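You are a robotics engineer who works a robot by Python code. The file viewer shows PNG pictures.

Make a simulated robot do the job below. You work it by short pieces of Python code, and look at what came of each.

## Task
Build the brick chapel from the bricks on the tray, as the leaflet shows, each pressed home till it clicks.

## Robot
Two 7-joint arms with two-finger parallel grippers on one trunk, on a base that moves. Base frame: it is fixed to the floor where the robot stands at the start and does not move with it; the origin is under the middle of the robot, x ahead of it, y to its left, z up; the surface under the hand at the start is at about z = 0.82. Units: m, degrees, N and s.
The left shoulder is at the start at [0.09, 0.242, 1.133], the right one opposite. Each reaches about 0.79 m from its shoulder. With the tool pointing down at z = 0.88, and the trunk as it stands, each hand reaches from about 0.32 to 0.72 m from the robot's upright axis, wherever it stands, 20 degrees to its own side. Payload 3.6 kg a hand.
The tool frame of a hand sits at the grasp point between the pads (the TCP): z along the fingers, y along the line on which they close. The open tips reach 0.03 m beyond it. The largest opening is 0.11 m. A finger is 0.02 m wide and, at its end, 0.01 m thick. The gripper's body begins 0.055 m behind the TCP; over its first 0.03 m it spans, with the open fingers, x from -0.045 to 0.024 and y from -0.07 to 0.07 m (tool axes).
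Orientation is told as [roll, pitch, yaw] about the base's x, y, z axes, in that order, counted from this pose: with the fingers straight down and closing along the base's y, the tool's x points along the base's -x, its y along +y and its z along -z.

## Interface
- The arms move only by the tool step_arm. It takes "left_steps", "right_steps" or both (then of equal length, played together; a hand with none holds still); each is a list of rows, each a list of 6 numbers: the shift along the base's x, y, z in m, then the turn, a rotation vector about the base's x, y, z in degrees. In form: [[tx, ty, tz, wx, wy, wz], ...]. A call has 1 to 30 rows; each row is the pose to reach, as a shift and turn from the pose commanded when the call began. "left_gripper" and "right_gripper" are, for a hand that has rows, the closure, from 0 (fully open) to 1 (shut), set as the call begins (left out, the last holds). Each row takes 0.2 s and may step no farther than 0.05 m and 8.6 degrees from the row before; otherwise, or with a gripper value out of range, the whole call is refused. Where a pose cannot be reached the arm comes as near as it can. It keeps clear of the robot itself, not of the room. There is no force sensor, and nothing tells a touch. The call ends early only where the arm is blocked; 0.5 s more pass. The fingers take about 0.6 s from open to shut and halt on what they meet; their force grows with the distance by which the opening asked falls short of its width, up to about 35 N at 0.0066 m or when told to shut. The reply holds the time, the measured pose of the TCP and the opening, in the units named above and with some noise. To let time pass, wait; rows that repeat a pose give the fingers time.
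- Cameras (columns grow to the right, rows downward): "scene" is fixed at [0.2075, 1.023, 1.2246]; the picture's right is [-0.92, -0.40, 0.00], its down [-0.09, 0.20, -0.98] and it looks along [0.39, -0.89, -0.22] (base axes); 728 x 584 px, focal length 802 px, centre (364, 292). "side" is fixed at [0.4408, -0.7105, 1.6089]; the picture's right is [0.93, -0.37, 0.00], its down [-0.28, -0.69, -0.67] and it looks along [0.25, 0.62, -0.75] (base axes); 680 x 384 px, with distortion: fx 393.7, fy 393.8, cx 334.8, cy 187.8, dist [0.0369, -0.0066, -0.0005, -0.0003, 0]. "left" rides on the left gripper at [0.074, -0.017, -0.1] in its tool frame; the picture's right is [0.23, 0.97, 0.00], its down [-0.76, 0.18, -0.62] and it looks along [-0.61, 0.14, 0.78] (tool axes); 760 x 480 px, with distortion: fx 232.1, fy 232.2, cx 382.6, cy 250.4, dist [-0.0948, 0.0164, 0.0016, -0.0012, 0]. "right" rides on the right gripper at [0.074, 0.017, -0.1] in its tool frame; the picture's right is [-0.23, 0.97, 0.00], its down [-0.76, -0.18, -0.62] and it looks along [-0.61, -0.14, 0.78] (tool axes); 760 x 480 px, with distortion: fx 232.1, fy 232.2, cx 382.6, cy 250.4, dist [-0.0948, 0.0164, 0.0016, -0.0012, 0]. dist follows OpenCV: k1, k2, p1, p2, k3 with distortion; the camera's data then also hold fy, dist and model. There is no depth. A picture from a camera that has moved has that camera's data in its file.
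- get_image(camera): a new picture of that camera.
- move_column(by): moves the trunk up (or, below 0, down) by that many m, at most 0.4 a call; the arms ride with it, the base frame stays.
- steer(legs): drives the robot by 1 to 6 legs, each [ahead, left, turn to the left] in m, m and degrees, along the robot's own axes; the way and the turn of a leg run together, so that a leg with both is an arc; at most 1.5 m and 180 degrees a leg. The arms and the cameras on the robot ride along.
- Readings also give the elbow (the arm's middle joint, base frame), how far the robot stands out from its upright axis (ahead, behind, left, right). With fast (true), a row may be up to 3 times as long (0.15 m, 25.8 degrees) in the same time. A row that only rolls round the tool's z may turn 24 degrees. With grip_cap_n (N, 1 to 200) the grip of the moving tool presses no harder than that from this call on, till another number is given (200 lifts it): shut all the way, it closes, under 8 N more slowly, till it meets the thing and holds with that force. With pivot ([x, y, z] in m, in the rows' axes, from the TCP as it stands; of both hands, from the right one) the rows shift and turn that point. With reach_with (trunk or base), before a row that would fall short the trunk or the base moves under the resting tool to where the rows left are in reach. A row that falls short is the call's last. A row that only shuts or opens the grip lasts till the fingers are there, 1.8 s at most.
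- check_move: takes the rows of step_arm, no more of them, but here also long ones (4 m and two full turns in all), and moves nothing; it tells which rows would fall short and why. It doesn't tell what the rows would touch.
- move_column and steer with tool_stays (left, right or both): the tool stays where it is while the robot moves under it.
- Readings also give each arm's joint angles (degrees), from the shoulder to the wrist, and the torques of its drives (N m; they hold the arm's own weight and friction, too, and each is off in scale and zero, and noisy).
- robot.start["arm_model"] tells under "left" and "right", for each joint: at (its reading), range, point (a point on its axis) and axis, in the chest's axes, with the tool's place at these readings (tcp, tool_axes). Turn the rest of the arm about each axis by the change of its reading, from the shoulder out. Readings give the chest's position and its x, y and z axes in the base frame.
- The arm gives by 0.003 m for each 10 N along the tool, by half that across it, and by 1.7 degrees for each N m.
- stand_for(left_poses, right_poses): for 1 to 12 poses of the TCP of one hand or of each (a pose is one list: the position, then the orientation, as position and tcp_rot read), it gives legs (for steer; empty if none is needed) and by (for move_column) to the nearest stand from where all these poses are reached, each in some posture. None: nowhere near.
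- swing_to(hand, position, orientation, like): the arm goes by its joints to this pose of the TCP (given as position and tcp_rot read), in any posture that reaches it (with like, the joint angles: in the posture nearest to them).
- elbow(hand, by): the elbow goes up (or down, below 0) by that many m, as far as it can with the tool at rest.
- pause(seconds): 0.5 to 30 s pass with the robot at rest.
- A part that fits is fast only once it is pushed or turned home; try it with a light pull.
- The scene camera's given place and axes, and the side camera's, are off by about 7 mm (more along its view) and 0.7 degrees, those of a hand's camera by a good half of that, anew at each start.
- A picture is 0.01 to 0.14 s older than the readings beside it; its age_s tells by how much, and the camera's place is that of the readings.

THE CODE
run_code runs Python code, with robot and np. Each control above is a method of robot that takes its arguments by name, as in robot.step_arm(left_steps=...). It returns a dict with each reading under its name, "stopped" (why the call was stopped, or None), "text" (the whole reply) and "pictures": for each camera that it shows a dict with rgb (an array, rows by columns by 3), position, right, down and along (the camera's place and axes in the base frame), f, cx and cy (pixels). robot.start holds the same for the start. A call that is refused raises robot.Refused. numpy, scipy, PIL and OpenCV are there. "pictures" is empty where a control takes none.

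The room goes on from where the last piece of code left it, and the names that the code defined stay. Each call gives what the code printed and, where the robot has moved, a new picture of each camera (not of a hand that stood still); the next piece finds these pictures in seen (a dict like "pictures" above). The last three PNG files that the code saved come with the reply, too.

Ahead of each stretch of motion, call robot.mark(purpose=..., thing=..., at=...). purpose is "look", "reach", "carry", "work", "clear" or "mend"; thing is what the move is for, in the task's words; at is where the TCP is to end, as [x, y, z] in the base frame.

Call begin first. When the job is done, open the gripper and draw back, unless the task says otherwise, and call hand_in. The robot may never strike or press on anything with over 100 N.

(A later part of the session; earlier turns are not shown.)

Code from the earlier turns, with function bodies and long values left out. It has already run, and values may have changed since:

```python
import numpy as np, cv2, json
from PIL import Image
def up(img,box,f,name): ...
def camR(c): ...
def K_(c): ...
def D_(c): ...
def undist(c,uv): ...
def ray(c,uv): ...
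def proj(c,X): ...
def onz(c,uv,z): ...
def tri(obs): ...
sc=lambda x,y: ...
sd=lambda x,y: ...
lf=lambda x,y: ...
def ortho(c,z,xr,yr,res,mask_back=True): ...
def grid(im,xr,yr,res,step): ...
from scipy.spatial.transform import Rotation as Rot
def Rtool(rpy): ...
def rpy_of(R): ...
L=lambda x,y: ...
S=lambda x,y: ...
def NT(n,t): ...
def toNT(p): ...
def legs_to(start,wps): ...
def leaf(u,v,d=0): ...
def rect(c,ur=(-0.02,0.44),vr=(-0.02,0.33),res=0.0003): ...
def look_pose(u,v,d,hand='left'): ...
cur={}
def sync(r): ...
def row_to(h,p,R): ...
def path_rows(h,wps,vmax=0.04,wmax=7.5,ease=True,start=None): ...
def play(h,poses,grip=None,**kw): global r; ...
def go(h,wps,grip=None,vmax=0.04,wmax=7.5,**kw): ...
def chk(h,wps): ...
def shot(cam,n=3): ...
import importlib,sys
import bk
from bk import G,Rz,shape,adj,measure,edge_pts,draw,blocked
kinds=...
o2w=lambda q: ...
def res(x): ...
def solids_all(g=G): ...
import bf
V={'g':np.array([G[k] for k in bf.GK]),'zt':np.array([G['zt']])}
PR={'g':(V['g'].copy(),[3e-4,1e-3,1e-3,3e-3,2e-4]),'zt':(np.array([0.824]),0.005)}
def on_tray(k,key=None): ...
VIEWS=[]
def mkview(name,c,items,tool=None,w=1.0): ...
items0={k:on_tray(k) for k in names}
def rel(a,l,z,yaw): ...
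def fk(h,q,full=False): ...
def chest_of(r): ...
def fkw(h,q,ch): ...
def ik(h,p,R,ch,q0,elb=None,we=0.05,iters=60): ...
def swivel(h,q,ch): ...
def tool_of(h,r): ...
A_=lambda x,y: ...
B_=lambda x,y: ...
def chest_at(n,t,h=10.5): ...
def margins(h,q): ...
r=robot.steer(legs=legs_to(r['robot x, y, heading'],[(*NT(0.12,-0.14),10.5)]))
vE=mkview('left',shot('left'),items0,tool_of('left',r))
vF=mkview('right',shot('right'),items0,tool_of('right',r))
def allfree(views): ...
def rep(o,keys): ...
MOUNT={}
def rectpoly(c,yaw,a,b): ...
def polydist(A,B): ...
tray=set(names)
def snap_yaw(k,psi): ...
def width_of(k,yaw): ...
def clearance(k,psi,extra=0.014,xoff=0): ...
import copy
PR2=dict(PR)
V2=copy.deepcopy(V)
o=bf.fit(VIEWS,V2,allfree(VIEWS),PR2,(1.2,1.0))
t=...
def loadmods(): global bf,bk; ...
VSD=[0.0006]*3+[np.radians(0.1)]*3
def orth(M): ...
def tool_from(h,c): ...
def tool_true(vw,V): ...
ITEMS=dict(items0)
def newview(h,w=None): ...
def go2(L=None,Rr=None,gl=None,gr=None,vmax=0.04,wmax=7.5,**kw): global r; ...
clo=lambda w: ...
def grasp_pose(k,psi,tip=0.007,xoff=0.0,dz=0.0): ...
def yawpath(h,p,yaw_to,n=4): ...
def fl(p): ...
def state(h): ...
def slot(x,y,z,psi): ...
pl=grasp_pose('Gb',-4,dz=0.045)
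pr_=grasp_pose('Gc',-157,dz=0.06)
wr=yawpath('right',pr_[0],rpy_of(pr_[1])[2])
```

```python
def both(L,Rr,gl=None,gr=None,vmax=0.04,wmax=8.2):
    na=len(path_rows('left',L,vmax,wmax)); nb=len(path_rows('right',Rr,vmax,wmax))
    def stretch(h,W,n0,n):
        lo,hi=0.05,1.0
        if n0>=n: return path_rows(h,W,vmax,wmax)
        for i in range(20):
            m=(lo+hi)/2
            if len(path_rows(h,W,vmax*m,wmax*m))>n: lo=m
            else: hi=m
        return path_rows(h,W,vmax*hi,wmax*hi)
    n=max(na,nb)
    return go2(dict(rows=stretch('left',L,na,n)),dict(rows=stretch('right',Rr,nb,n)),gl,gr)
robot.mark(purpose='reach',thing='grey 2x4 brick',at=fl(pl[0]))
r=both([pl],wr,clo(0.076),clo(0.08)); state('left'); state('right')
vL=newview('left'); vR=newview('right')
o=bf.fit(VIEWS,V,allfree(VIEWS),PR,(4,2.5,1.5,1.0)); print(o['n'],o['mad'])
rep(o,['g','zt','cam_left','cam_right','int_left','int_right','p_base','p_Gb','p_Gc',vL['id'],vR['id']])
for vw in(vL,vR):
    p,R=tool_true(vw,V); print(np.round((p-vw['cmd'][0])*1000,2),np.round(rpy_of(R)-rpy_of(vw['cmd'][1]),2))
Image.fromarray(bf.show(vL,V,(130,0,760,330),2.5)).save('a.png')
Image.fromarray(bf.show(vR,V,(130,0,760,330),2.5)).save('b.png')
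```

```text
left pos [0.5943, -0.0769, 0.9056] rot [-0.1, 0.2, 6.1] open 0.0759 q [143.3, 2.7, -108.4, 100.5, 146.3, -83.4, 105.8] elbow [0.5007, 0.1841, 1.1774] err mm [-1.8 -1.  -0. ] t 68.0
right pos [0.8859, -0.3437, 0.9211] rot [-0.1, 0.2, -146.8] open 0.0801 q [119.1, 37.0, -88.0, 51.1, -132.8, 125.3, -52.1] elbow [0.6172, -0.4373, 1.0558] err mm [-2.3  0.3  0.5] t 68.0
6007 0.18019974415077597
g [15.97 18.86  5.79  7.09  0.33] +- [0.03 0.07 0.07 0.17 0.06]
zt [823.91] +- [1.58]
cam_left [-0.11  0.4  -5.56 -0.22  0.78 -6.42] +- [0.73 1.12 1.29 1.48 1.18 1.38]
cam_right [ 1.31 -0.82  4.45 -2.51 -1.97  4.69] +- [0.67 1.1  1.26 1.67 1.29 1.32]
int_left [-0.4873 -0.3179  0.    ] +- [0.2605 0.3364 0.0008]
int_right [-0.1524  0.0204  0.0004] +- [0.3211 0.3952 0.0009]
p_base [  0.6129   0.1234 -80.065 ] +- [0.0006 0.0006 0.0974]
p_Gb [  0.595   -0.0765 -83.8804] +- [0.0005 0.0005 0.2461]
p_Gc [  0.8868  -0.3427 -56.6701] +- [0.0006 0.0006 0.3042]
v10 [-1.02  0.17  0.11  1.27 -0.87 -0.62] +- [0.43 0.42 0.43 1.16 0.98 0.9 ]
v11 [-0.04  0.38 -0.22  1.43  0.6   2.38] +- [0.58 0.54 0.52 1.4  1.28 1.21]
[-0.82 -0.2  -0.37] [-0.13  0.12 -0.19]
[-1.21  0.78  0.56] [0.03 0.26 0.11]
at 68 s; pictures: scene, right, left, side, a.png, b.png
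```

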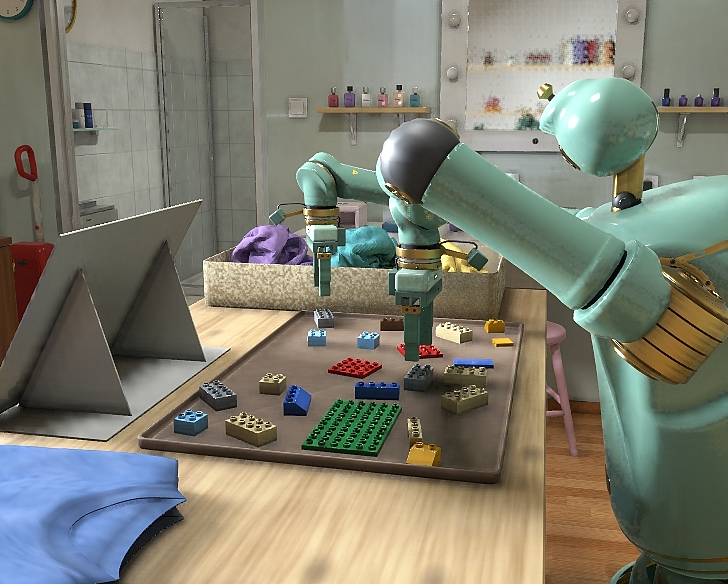

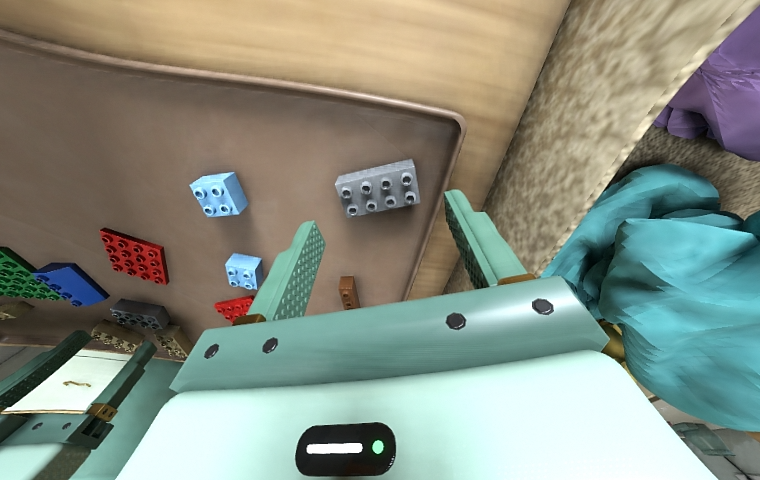

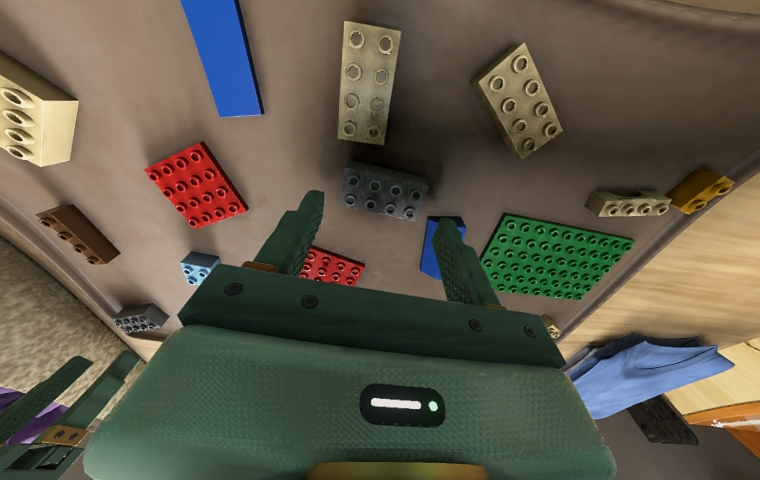

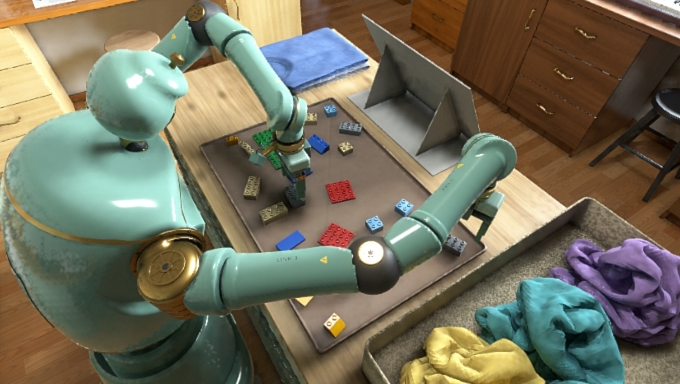

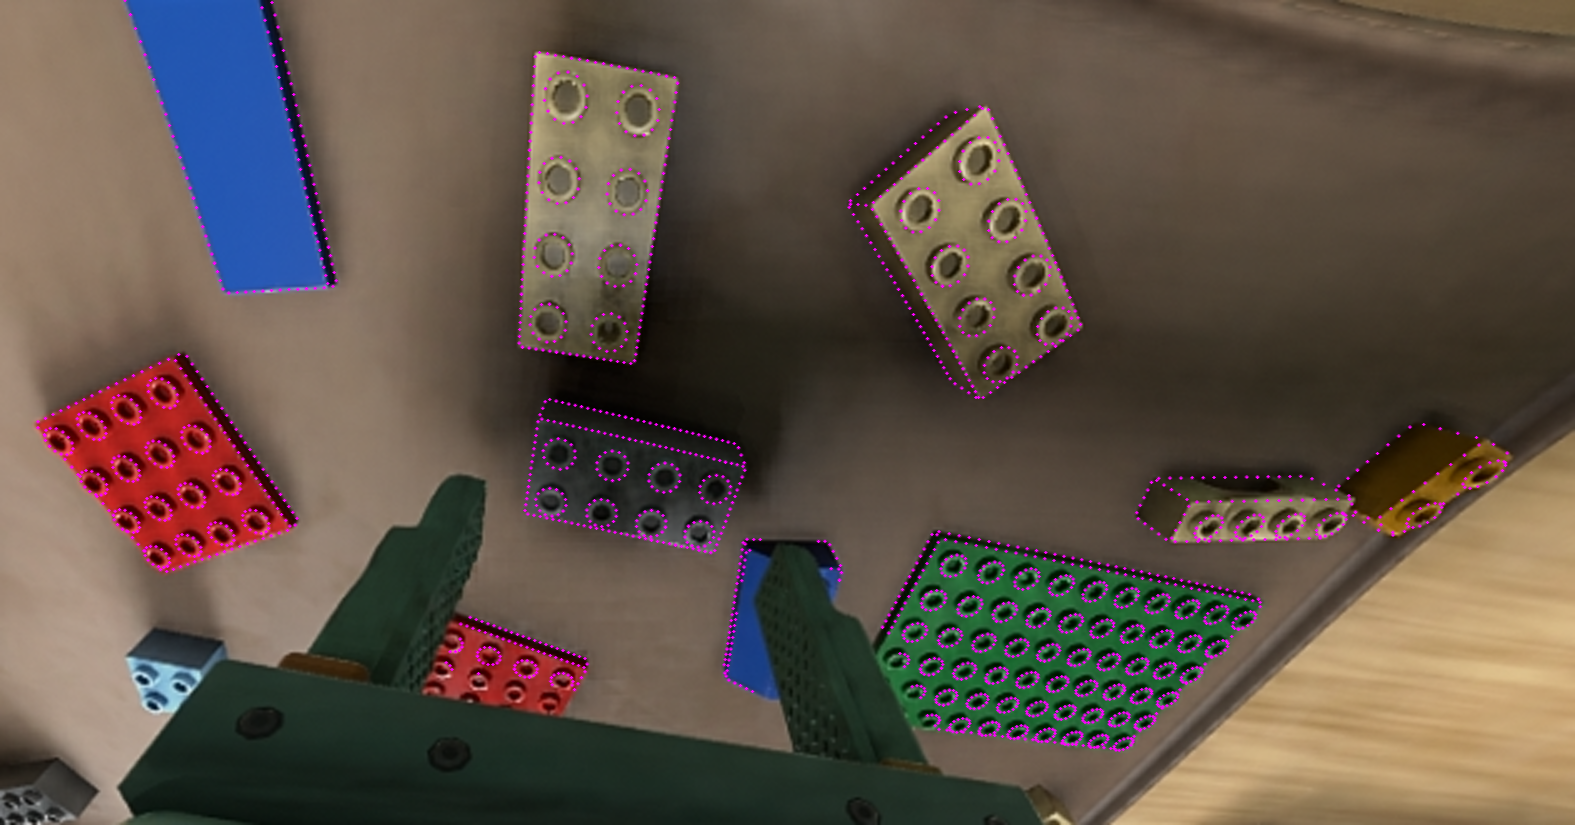

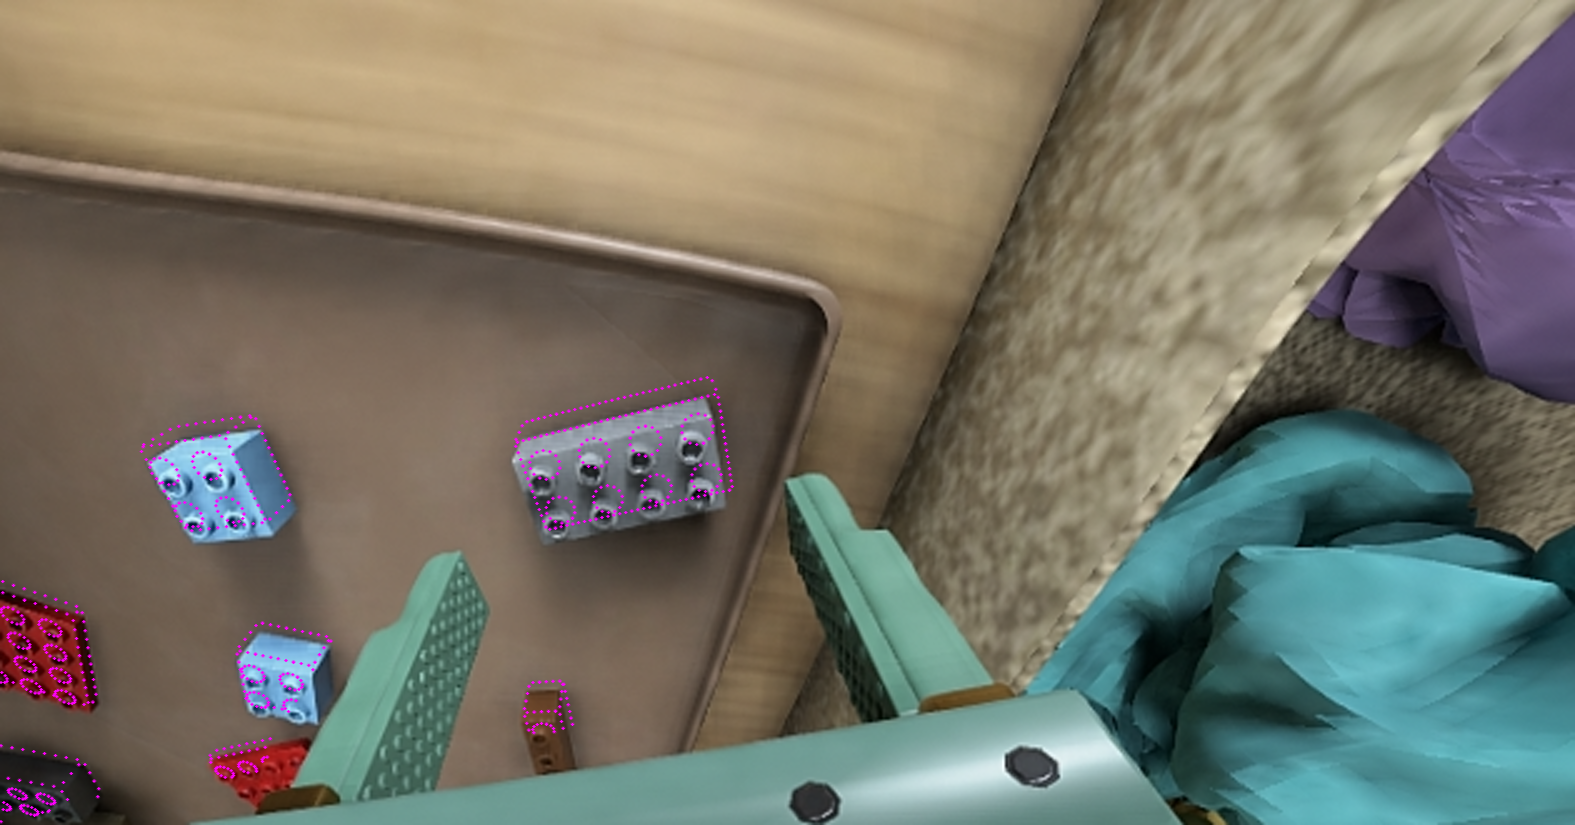

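```python
t=open('bk.py').read()
t=t.replace("lip=0.0036,zt=0.824)","lip=0.0036,zt=0.824,ri=0.003)")
t=t.replace("""    return dict(V=V,N=np.array(N)""","""    Cr=np.zeros((0,5))
    if len(S):
        an=np.arange(8)*np.pi/4+0.2; u=np.c_[np.cos(an),np.sin(an),an*0]; tt=np.c_[-np.sin(an),np.cos(an),an*0]
        cc=(np.array(S)[:,None]+[0,0,g['sh']]+u[None]*g['ri']); n0=len(V); nn=cc.shape[0]*8
        V=np.vstack([V,(cc-tt*1e-4).reshape(-1,3),(cc+tt*1e-4).reshape(-1,3)])
        Cr=np.c_[n0+np.arange(nn),n0+nn+np.arange(nn),np.full(nn,0.5),np.full(nn,-1),np.full(nn,-1)]
    return dict(Cr=Cr,V=V,N=np.array(N)""")
t=t.replace("""    if not len(rows): return None
    Xl,Tl=edge_pts(sh,rows); X=Xl@R.T+p; T=Tl@R.T""","""    dist=np.linalg.norm(v)
    if rng<=1.3 and len(sh['Cr']) and g['ri']*c['f']/dist*(-(v@R[:,2])/dist)>2.2 and c['f']<300: rows=np.vstack([rows,sh['Cr']])
    if not len(rows): return None
    Xl,Tl=edge_pts(sh,rows); X=Xl@R.T+p; T=Tl@R.T""")
t=t.replace("good=s>7","good=s>5")
t=t.replace("w=np.clip(s[good]/35,0.25,1.0))","w=np.clip(s[good]/30,0.25,1.0)*np.where(rows[idx,3]<0,0.6,1.0))")
t=t.replace("ring=np.c_[np.cos(an)*g['sr'],np.sin(an)*g['sr'],an*0+g['sh']]","ring=np.c_[np.cos(an)*g['ri'],np.sin(an)*g['ri'],an*0+g['sh']]")
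open('bk.py','w').write(t)
t=open('bf.py').read()
t=t.replace("GK=['P','H','Hp','lip','gap']","GK=['P','H','Hp','lip','gap','sh','ri']")
t+=r'''
def coarse(vw,V,names=None,span=0.008,step=0.0005):
    """world xy shift of the named solids that lays their edges best on the picture's"""
    g=gof(V); c=camof(vw,V); so=solids_of(vw,V,g); sl=list(so.values()); C=c['position']; Xs=[];Ns=[]
    Hh,W=c['rgb'].shape[:2]
    for nm,(sh,R,p) in so.items():
        if names is not None and nm not in names: continue
        pc=camR(c)@(p-C)
        if pc[2]<0.02 or np.hypot(pc[0],pc[1])>2.0*pc[2]: continue
        rows=edge_par(sh,(C-p)@R,c['f'],2.5)
        if not len(rows): continue
        Xl,Tl=edge_pts(sh,rows); X=Xl@R.T+p; T=Tl@R.T
        uv=proj(c,X); tv=proj(c,X+T*1e-4)-uv; tv/=np.linalg.norm(tv,axis=1,keepdims=True)+1e-12
        ok=(uv[:,0]>4)&(uv[:,0]<W-5)&(uv[:,1]>4)&(uv[:,1]<Hh-5)
        if vw.get('mask') is not None:
            ii=np.clip(np.round(uv).astype(int),0,[W-1,Hh-1]); ok&=~vw['mask'][ii[:,1],ii[:,0]]
        ok&=~blocked(C,X,sl,g)
        Xs.append(X[ok]); Ns.append(np.c_[-tv[:,1],tv[:,0]][ok])
    X=np.vstack(Xs); Nn=np.vstack(Ns)
    im=cv2.GaussianBlur(np.sqrt(prep(c))*16,(0,0),0.7); gx=cv2.Sobel(im,cv2.CV_32F,1,0)/8; gy=cv2.Sobel(im,cv2.CV_32F,0,1)/8
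    ds=np.arange(-span,span+1e-9,step); best=[]
    uv0=proj(c,X); Jx=(proj(c,X+[1e-3,0,0])-uv0)/1e-3; Jy=(proj(c,X+[0,1e-3,0])-uv0)/1e-3
    DX,DY=[a.ravel() for a in np.meshgrid(ds,ds)]
    q=(uv0[None]+DX[:,None,None]*Jx[None]+DY[:,None,None]*Jy[None]).astype('f')
    a=cv2.remap(gx,q[...,0],q[...,1],cv2.INTER_LINEAR); b=cv2.remap(gy,q[...,0],q[...,1],cv2.INTER_LINEAR)
    gn_=np.linalg.norm(a*Nn[None,:,0:1]+b*Nn[None,:,1:2],axis=2); gt=np.linalg.norm(-a*Nn[None,:,1:2]+b*Nn[None,:,0:1],axis=2)
    sc=(np.sqrt(np.minimum(gn_,30))-0.7*np.sqrt(np.minimum(gt,30))).mean(1); k=sc.argmax()
    return np.array([DX[k],DY[k],0]),float(sc[k]),float(np.median(sc))
'''
open('bf.py','w').write(t); loadmods()
V['g']=np.r_[V['g'],0.004,0.003]; PR['g']=(np.array([0.016,0.0192,0.0064,0.0064,0.0002,0.004,0.003]),[1e-5,5e-4,5e-4,2e-3,2e-4,1e-3,1e-3])
d=bf.coarse(vR,V); print(d, bf.coarse(vL,V))
V[vR['id']][:3]-=camR(vR['c'])@d[0]
for k in('Gc','Bc'): pass
o=bf.fit(VIEWS,V,allfree(VIEWS),PR,(3,2,1.5,1.2,1.0,1.0)); print(o['n'],o['mad'])
rep(o,['g','zt','cam_left','cam_right','int_left','int_right','p_base','p_Gb','p_Gc']+[v['id'] for v in VIEWS if v['id'] in V])
for vw in(vL,vR):
    p,R=tool_true(vw,V); print(np.round((p-vw['cmd'][0])*1000,2),np.round(rpy_of(R)-rpy_of(vw['cmd'][1]),2))
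Image.fromarray(np.vstack([bf.show(vL,V,(300,90,580,250),5),bf.show(vR,V,(180,140,460,300),5)])).save('a.png')
```

```text
(array([-0.0065, -0.0005,  0.    ]), 3.158914655879548, 1.4262281154776024) (array([0., 0., 0.]), 3.771841143414997, 1.5092071398375282)
6530 0.1791157693840381
g [16.   18.86  5.87  6.96  0.41  4.14  2.95] +- [0.01 0.06 0.06 0.17 0.05 0.15 0.04]
zt [823.92] +- [1.55]
cam_left [ 1.13 -0.98 -6.72 -0.2  -1.05 -4.39] +- [0.67 1.11 1.28 1.47 1.17 1.37]
cam_right [ 2.38 -3.57  2.71 -3.42 -3.53  6.37] +- [0.66 1.07 1.25 1.63 1.26 1.3 ]
int_left [-0.5012 -0.2568 -0.0001] +- [0.2543 0.3313 0.0008]
int_right [-0.2251 -0.11    0.0002] +- [0.3063 0.388  0.0009]
p_base [  0.6111   0.1243 -80.2266] +- [0.0006 0.0005 0.0967]
p_Gb [  0.5926  -0.0756 -84.0431] +- [0.0005 0.0004 0.209 ]
p_Gc [  0.8835  -0.3432 -56.864 ] +- [0.0005 0.0005 0.2274]
v0 [ 0.72 -0.06 -0.48  0.73  1.39 -1.27] +- [0.43 0.46 0.4  1.11 1.02 0.93]
v1 [-0.28 -0.27  0.33  1.2  -0.68 -0.56] +- [0.46 0.48 0.42 1.19 1.13 0.94]
v4 [-0.01  0.11 -0.01 -0.46  0.08  1.38] +- [0.52 0.51 0.48 1.15 1.16 1.14]
v5 [ 0.03 -0.17  0.19  0.41 -0.59 -0.57] +- [0.49 0.5  0.46 1.22 1.16 0.99]
v6 [-0.07  0.4  -0.24 -1.84 -1.08  0.45] +- [0.48 0.47 0.5  1.32 1.35 1.3 ]
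v7 [-0.09  0.58 -0.25 -1.69 -0.25  0.83] +- [0.5  0.48 0.54 1.38 1.38 1.19]
v8 [-0.08 -0.55  0.32  0.42  0.22 -0.89] +- [0.37 0.42 0.35 1.19 0.97 0.92]
v9 [ 0.34 -0.32  0.21 -0.5   0.75  0.66] +- [0.44 0.43 0.38 1.19 1.03 0.88]
v10 [-0.49  0.04  0.02  1.12 -0.78 -0.37] +- [0.41 0.42 0.4  1.14 0.97 0.9 ]
v11 [ 0.13 -0.03 -0.31  0.03  0.21  0.65] +- [0.58 0.52 0.49 1.31 1.19 1.03]
[-1.13  0.27 -0.37] [-0.11  0.11 -0.2 ]
[-0.94  0.75  0.49] [-0.06  0.2   0.17]
at 68 s; pictures: a.png
```

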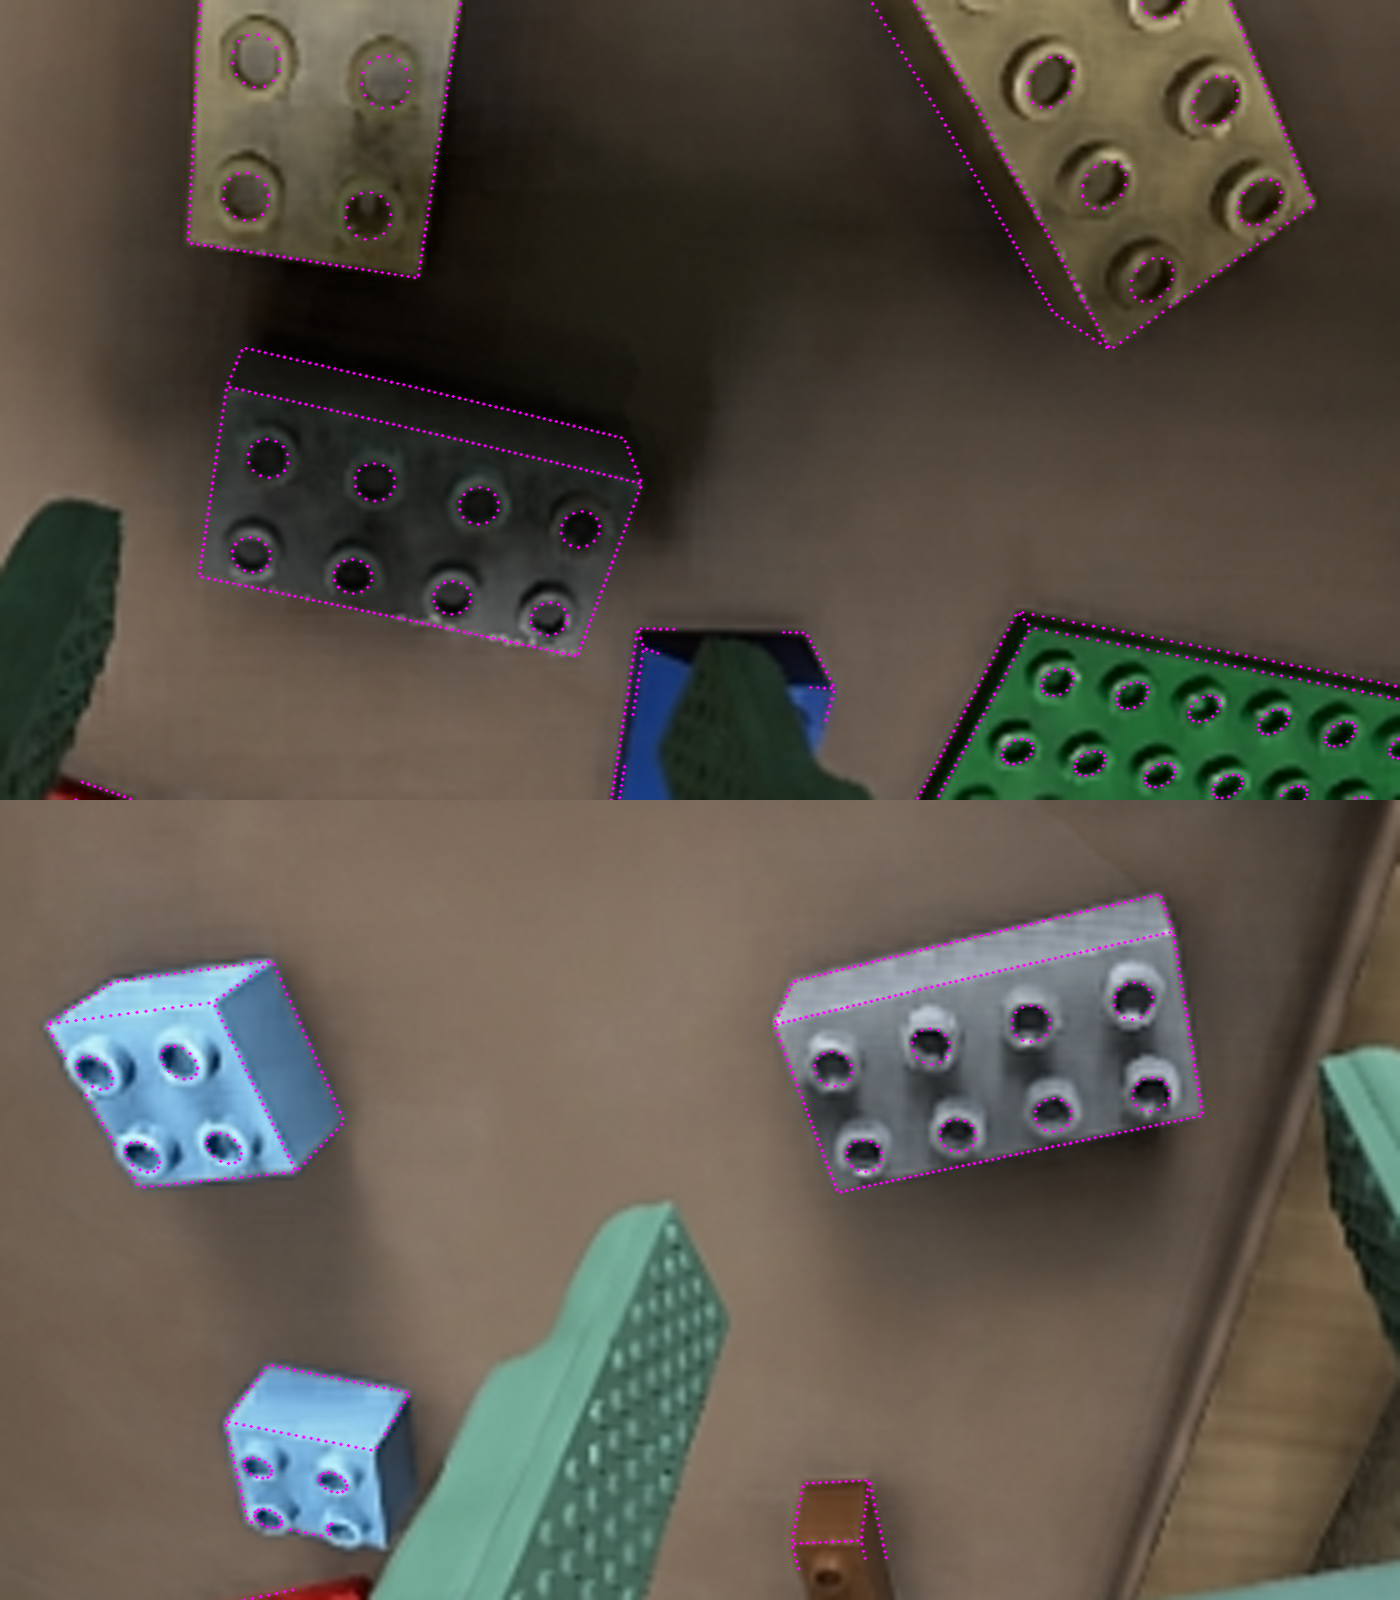

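```python
def tip_overlay(vw,f=10,rad=26):
    c=bf.camof(vw,V); p,R=tool_true(vw,V); w=vw['tool'][2]; out=[]
    for sg in(-1,1):
        y=sg*w/2; ctr=proj(c,p+R@[0,y,0.024])[0]; x0,y0=int(ctr[0]-rad),int(ctr[1]-rad)
        im=cv2.resize((255*(c['rgb'][y0:y0+2*rad,x0:x0+2*rad]/255)**0.65).astype('uint8'),None,fx=f,fy=f,interpolation=cv2.INTER_CUBIC).copy()
        segs=[((.01,y,.03),(-.01,y,.03)),((.01,y,.03),(.01,y,0)),((-.01,y,.03),(-.01,y,0)),((.01,y,.03),(.01,y+sg*.01,.03)),((.01,y+sg*.01,.03),(.01,y+sg*.01,0))]
        for a,b in segs:
            X=np.linspace(a,b,14)@R.T+p
            for u,v in (proj(c,X)-[x0,y0]+0.5)*f-0.5: cv2.circle(im,(int(u),int(v)),1,(255,0,255),-1)
        out.append(im)
    return np.hstack(out)
Image.fromarray(np.vstack([np.hstack([tip_overlay(v,7) for v in (vL,vE)]),np.hstack([tip_overlay(v,7) for v in (vR,vF)])])).save('a.png')
```

```text
at 68 s; pictures: a.png
```

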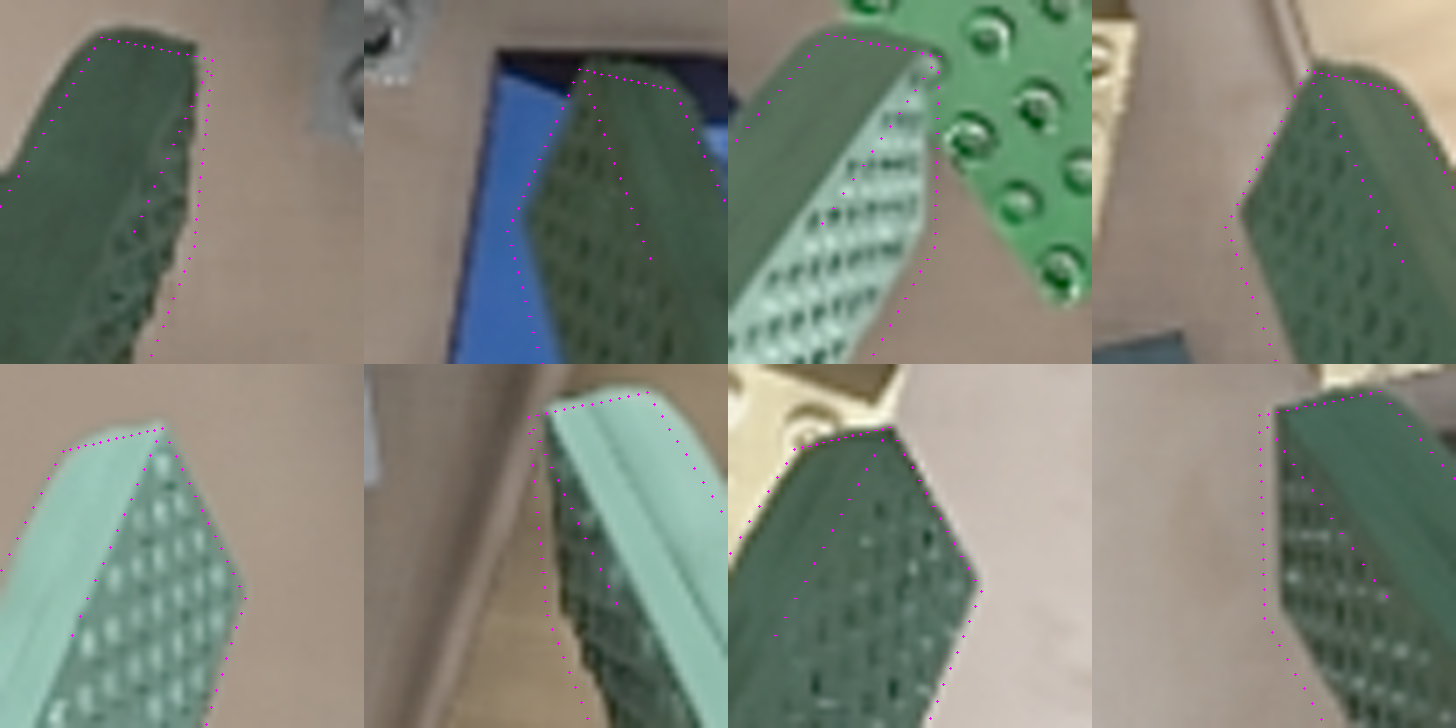

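```python
def anchor(vw):
    h=vw['name']; p,R=tool_true(vw,V)
    assert np.allclose(vw['cmd'][0],cur[h][0]); cur[h]=(p,R); vw['cmd']=cur[h]
anchor(vL); anchor(vR)
def yaw_of(R): return (rpy_of(R)[2]+250)%360-250
def arc(p0,y0,p1,y1,zc,up0=0.022,dn1=0.02,rad=0.03):
    """up, over at height zc, down; list of poses"""
    p0=np.array(p0,float);p1=np.array(p1,float); D=np.linalg.norm((p1-p0)[:2]); u=np.r_[(p1-p0)[:2]/max(D,1e-6),0]; rad=min(rad,D/2)
    A=np.r_[p0[:2],zc];B=np.r_[p1[:2],zc]; pts=[]
    a0=np.r_[p0[:2],min(zc,max(p0[2]+up0,zc-0.03))]; b1=np.r_[p1[:2],min(zc,max(p1[2]+dn1,zc-0.03))]
    for s_ in np.linspace(0,1,5): pts.append((1-s_)**2*a0+2*s_*(1-s_)*A+s_**2*(A+u*rad))
    for s_ in np.linspace(0,1,6)[1:-1]: pts.append((A+u*rad)*(1-s_)+(B-u*rad)*s_)
    for s_ in np.linspace(0,1,5): pts.append((1-s_)**2*(B-u*rad)+2*s_*(1-s_)*B+s_**2*b1)
    pts=np.array(pts); L=np.r_[0,np.cumsum(np.linalg.norm(np.diff(pts,axis=0),axis=1))]; L/=max(L[-1],1e-9)
    return [(q,Rtool([0,0,y0+(y1-y0)*f])) for q,f in zip(pts,L)]+[(p1,Rtool([0,0,y1]))]
gp=grasp_pose('Gb',-4)
robot.mark(purpose='reach',thing='grey 2x4 brick',at=fl(gp[0]))
r=go('left',[(gp[0]+[0,0,0.025],gp[1]),gp],vmax=0.02); state('left')
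r=play('left',[gp],grip=1.0); state('left'); print(r['text'])
SC=shot('scene'); c=bf.camof(dict(name='scene',c=SC,id='x'),V)
vg=newview('left')
Image.fromarray(vg['c']['rgb']).save('b.png')
x0,y0,f=385,345,14
im=cv2.resize(SC['rgb'][y0:y0+60,x0:x0+70],None,fx=f,fy=f,interpolation=cv2.INTER_CUBIC).copy()
p,R=cur['left']; w=0.064/2+0.0115
for a,b in [((.01,w,.03),(-.01,w,.03)),((.01,w,.03),(.01,w,0)),((-.01,w,.03),(-.01,w,0))]:
    for u,v in (proj(c,np.linspace(a,b,14)@R.T+p)-[x0,y0]+0.5)*f-0.5: cv2.circle(im,(int(u),int(v)),2,(255,0,255),-1)
Image.fromarray(im).save('a.png')
```

```text
left pos [0.5912, -0.0767, 0.8608] rot [0.2, -0.3, 5.9] open 0.0759 q [139.3, 1.2, -111.4, 102.7, 138.7, -77.9, 107.4] elbow [0.5134, 0.1811, 1.157] err mm [-1.4 -1.1 -0.1] t 69.2
left pos [0.5911, -0.0769, 0.8611] rot [0.2, -0.2, 5.9] open 0.0623 q [139.3, 1.2, -111.3, 102.6, 138.9, -78.1, 107.3] elbow [0.5112, 0.1803, 1.16] err mm [-1.5 -1.3  0.2] t 70.3
t: 70.3
left_position: [0.5911, -0.0769, 0.8611]
left_tcp_rot: [0.2, -0.2, 5.9]
left_opening: 0.0623
left_joint angles: [139.3, 1.2, -111.3, 102.6, 138.9, -78.1, 107.3]
left_joint torques: [9.78, 0.93, 3.3, -3.93, 0.1, 0.34, -0.04]
left_elbow: [0.5112, 0.1803, 1.16]
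right_position: [0.8857, -0.3441, 0.9213]
right_tcp_rot: [-0.1, 0.2, -146.8]
right_opening: 0.0801
right_joint angles: [119.1, 37.0, -88.0, 51.2, -132.8, 125.3, -52.1]
right_joint torques: [18.11, -1.38, 6.23, 0.56, 0.09, -0.01, -0.15]
right_elbow: [0.6174, -0.4393, 1.0581]
left joints allow a turn about the tool's z of: [330.0, -90.0]
trunk travel left (down, up): [-0.132, 0.631]
robot x, y, heading: [0.1448, -0.114, 10.7]
stands out: [0.783, 0.308, 0.304, 0.469]
chest position: [0.2654, -0.0911, 1.0177]
chest axes: [[0.9251, 0.176, -0.3364], [-0.1869, 0.9824, 0.0001], [0.3305, 0.0627, 0.9417]]
at 70 s; pictures: scene, left, side, b.png, a.png
```

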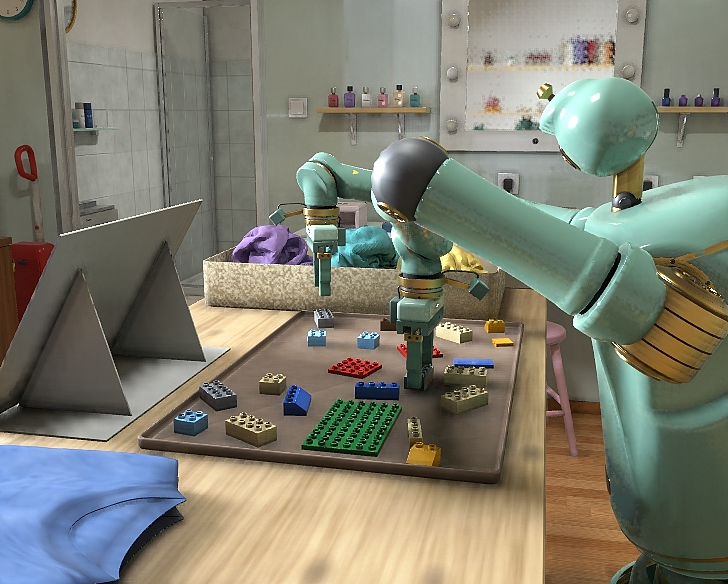

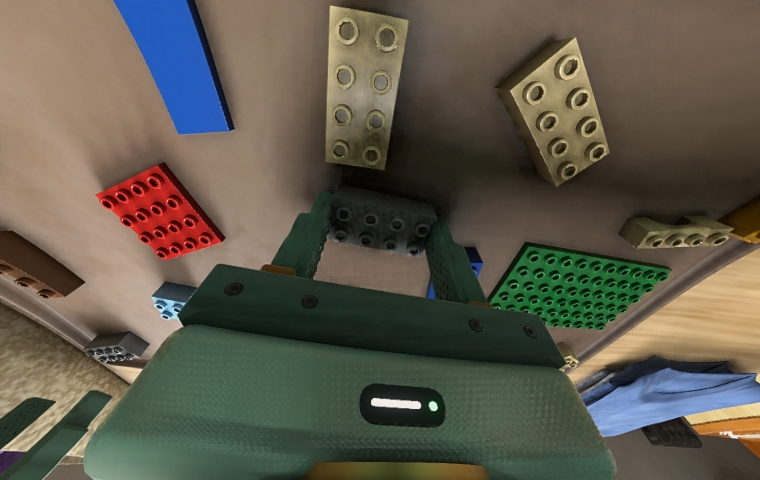

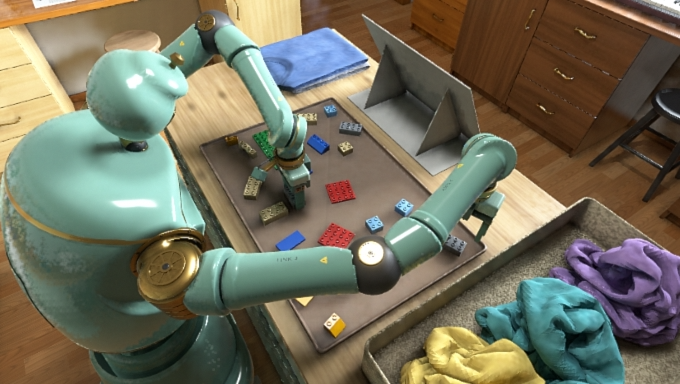

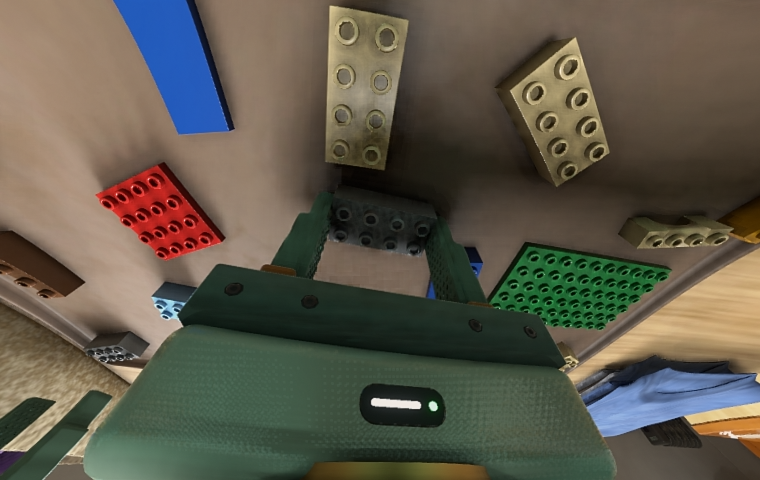

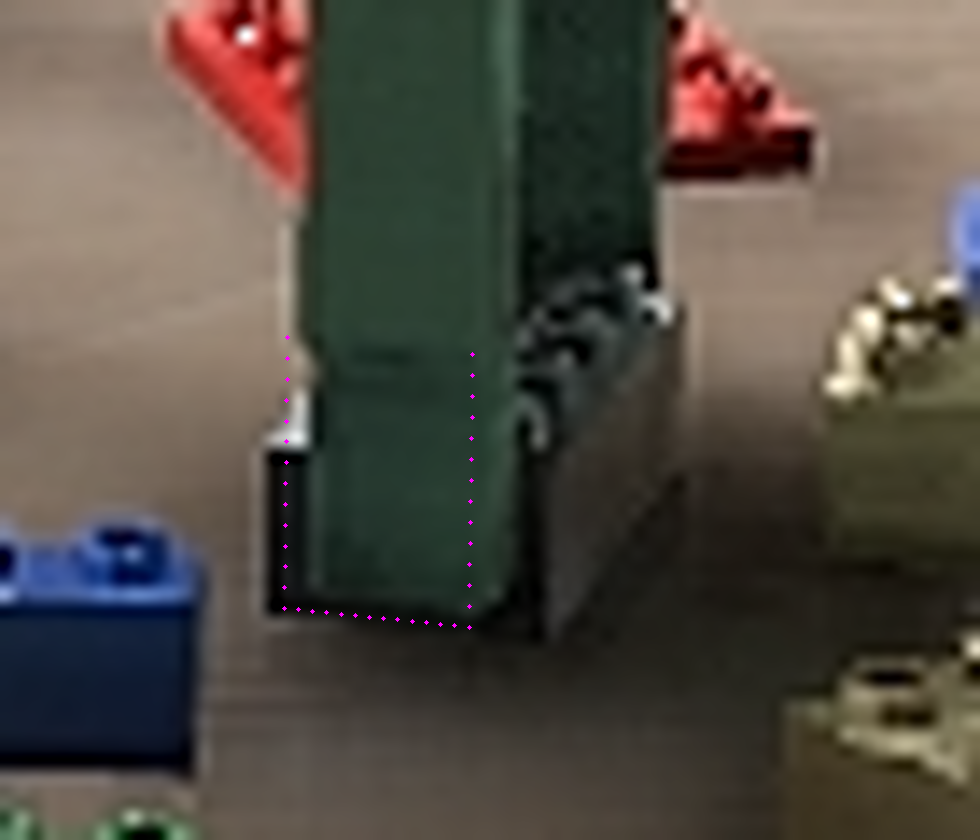

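```python
HELD={}
def held_item(vw,k):
    key='h_'+k; Rh0=HELD[k]['R0']
    def fn(V):
        p,R=tool_true(vw,V); x=V[key]
        return R@cv2.Rodrigues(x[3:6])[0]@Rh0,p+R@x[:3]
    return (kinds[k],fn,[key,vw['id']])
def hold(h,k,tp):
    p,R=tp; Rb=Rz(V['p_'+k][2]); pb=np.r_[V['p_'+k][:2],V['zt'][0]]
    Rh=R.T@Rb; Rh0=np.round(Rh); ph=R.T@(pb-p); ph[1]=0
    HELD[k]=dict(R0=Rh0,hand=h,views=[]); V['h_'+k]=np.r_[ph,0,0,0]
    PR['h_'+k]=(V['h_'+k].copy(),[0.002,0.0007,0.001]+[np.radians(0.5)]*3)
    tray.discard(k); ITEMS.pop(k,None)
def add_held(vw,k):
    vw['items'].pop(k,None); vw['items'][k]=held_item(vw,k); HELD[k]['views'].append(vw)
def lfit(views,free,rngs=(3,2,1.2,1.0)):
    return bf.fit(views,V,list(dict.fromkeys(free+[v['id'] for v in views])),PR,rngs)
def resid(vw,keys=None):
    return {k:(len(m['r']),round(float(np.median(np.abs(m['r']))),2)) for k,m in vw['meas'].items() if keys is None or k in keys}
def showat(vw,X,hw=110,hh=75,f=5,gam=0.7):
    u,v=proj(bf.camof(vw,V),X)[0]; c0=vw['c']; c1=dict(c0); c1['rgb']=(255*(c0['rgb']/255)**gam).astype('uint8'); v2=dict(vw); v2['c']=c1
    x0=int(np.clip(u-hw,0,760-2*hw)); y0=int(np.clip(v-hh,0,480-2*hh))
    return bf.show(v2,V,(x0,y0,x0+2*hw,y0+2*hh),f)
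hold('left','Gb',cur['left']); add_held(vg,'Gb')
o=lfit([vg],['h_Gb']); rep(o,['h_Gb',vg['id']]); print(resid(vg))
p,R=tool_true(vg,V); print(np.round((p-cur['left'][0])*1000,2),np.round(rpy_of(R)-rpy_of(cur['left'][1]),2))
Rb,pb=vg['items']['Gb'][1](V); print('brick',pb,Rot.from_matrix(Rb).as_euler('xyz',degrees=True),V['p_Gb'])
Image.fromarray(showat(vg,pb)).save('a.png')
```

```text
h_Gb [-0.0001 -0.0002  0.037   0.001   0.0031 -0.002 ] +- [0.0003 0.0002 0.0004 0.0068 0.0059 0.005 ]
v12 [-0.75  0.7  -0.61  0.86 -0.48 -1.72] +- [0.05 0.08 0.04 0.52 0.24 0.21]
{'base': (126, 0.08), 'Tb': (224, 0.15), 'Tc': (210, 0.17), 'arch': (46, 0.25), 'brown': (34, 0.12), 'Rb': (91, 0.08), 'Sb': (11, 0.23), 'Ya': (10, 0.2), 'tileB': (106, 0.06), 'Gb': (166, 0.23)}
[ 0.29 -1.24  0.59] [ 0.12 -0.2   0.06]
brick [ 0.5931 -0.077   0.8245] [  0.0184   0.0584 -83.8719] [  0.5926  -0.0756 -84.0431]
at 70 s; pictures: a.png
```

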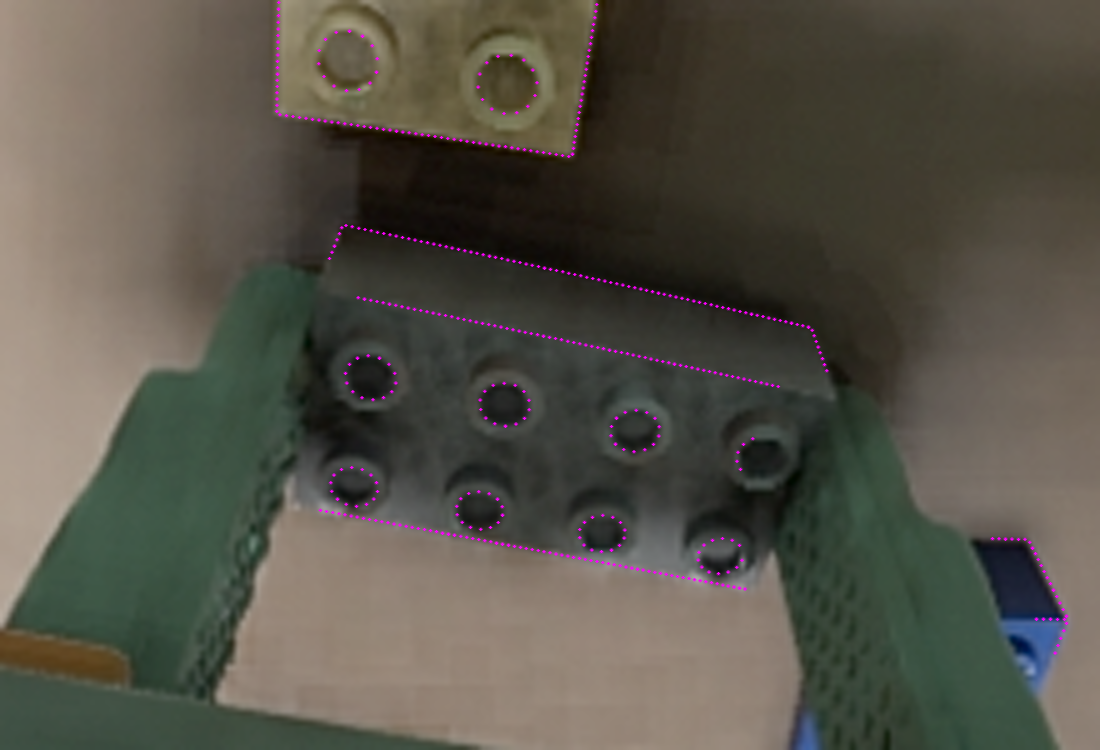

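```python
HB,HP=0.0192,0.0064
BK=['p_base']   # key of the plate's present pose
def base_frame(V,key=None):
    b=V[key or BK[0]]; return Rz(b[2]+180),np.r_[b[:2],V['zt'][0]]
SLOT={}
def plan_slot(k,x,y,z,psi):
    # local yaw of the piece follows from the hand's yaw
    Rl=Rtool([0,0,psi-90])@HELD[k]['R0']; SLOT[k]=dict(p=np.array([x,y,z]),R=np.round(Rl),psi=psi)
def place_pose(k,dz=0.0,off=(0,0)):
    Rb,pb=base_frame(V); S_=SLOT[k]; x=V['h_'+k]
    Rw=Rb@S_['R']; pw=pb+Rb@(S_['p']+[off[0],off[1],dz])
    Rt=Rw@(cv2.Rodrigues(x[3:6])[0]@HELD[k]['R0']).T
    return pw-Rt@x[:3],Rt
def placed_item(k,key):
    def fn(V):
        Rb,pb=base_frame(V,key); return Rb@SLOT[k]['R'],pb+Rb@SLOT[k]['p']
    return (kinds[k],fn,[key,'zt'])
placed=[]
def new_epoch():
    old=BK[0]; key='p_base%d'%len(VIEWS); BK[0]=key; V[key]=V[old].copy(); PR[key]=(V[old].copy(),[0.003,0.003,2.0])
    ITEMS['base']=on_tray('base',key)
    for k in placed: ITEMS[k]=placed_item(k,key)
def held_err(vw,k):
    Rk,pk=vw['items'][k][1](V); Rb,pb=base_frame(V)
    d=Rb.T@(pk-pb)-SLOT[k]['p']; a=Rot.from_matrix(Rb.T@Rk@SLOT[k]['R'].T).as_rotvec(degrees=True)
    return np.round(d*1000,2),np.round(a,2)
def carry(h,k,dz=0.009,off=(0,0),clear=0.04,grip=None,first=None):
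    p1,R1=place_pose(k,dz,off); p0,Ra=cur[h]
    zc=max(p0[2]+clear,place_pose(k,0.036)[0][2])
    W=arc(p0,yaw_of(Ra),p1+[0,0,0.012],yaw_of(R1),zc,dn1=0.008); W[-1]=(W[-1][0],R1)
    rows=path_rows(h,W,0.035,8.2)
    rows=rows[:-1]+path_rows(h,[W[-1],(p1,R1)],0.008,8,False,start=rows[-2])
    return rows
plan_slot('Gb',0,-0.016,HP,0)
anchor(vg)
rows=carry('left','Gb'); print(len(rows),np.array([q[0] for q in rows]))
robot.mark(purpose='carry',thing='grey 2x4 brick',at=fl(place_pose('Gb')[0]))
r=play('left',rows); state('left')
vh=newview('left'); add_held(vh,'Gb')
o=lfit([vh],['h_Gb']); rep(o,['h_Gb',vh['id']]); print(resid(vh))
p,R=tool_true(vh,V); print(np.round((p-cur['left'][0])*1000,2),np.round(rpy_of(R)-rpy_of(cur['left'][1]),2)); print(held_err(vh,'Gb'))
Image.fromarray(showat(vh,vh['items']['Gb'][1](V)[1],150,100,5)).save('a.png')
```

```text
12 [[ 0.5929 -0.0769  0.8771]
 [ 0.5953 -0.0626  0.9012]
 [ 0.6003 -0.032   0.9033]
 [ 0.6054 -0.0013  0.9033]
 [ 0.6105  0.0295  0.9033]
 [ 0.6156  0.0603  0.9033]
 [ 0.6207  0.0911  0.9033]
 [ 0.6257  0.1216  0.9009]
 [ 0.6261  0.1242  0.895 ]
 [ 0.6266  0.1268  0.8891]
 [ 0.6266  0.1271  0.8828]
 [ 0.6266  0.1271  0.8763]]
left pos [0.6266, 0.1262, 0.8767] rot [-0.1, -0.2, 9.8] open 0.0623 q [139.7, 34.1, -117.1, 110.5, 136.1, -87.6, 92.2] elbow [0.4492, 0.3471, 1.1351] err mm [-0.  -0.9  0.4] t 73.0
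h_Gb [ 0.0001 -0.0002  0.0368 -0.0007  0.0081 -0.0011] +- [0.0002 0.0002 0.0003 0.0065 0.0046 0.0042]
v13 [-1.41  0.39  0.87 -1.06  1.62 -0.5 ] +- [0.08 0.12 0.07 0.87 0.33 0.29]
{'base': (607, 0.2), 'Ta': (7, 0.2), 'Bc': (6, 0.08), 'arch': (138, 0.2), 'Ra': (77, 0.09), 'Sa': (20, 0.19), 'Sb': (177, 0.18), 'Ya': (96, 0.15), 'Gb': (169, 0.11)}
[-0.14  0.75 -0.83] [-0.13  0.05  0.19]
(array([0.68, 0.2 , 8.42]), array([0.34, 0.04, 0.14]))
at 73 s; pictures: scene, left, side, a.png
```

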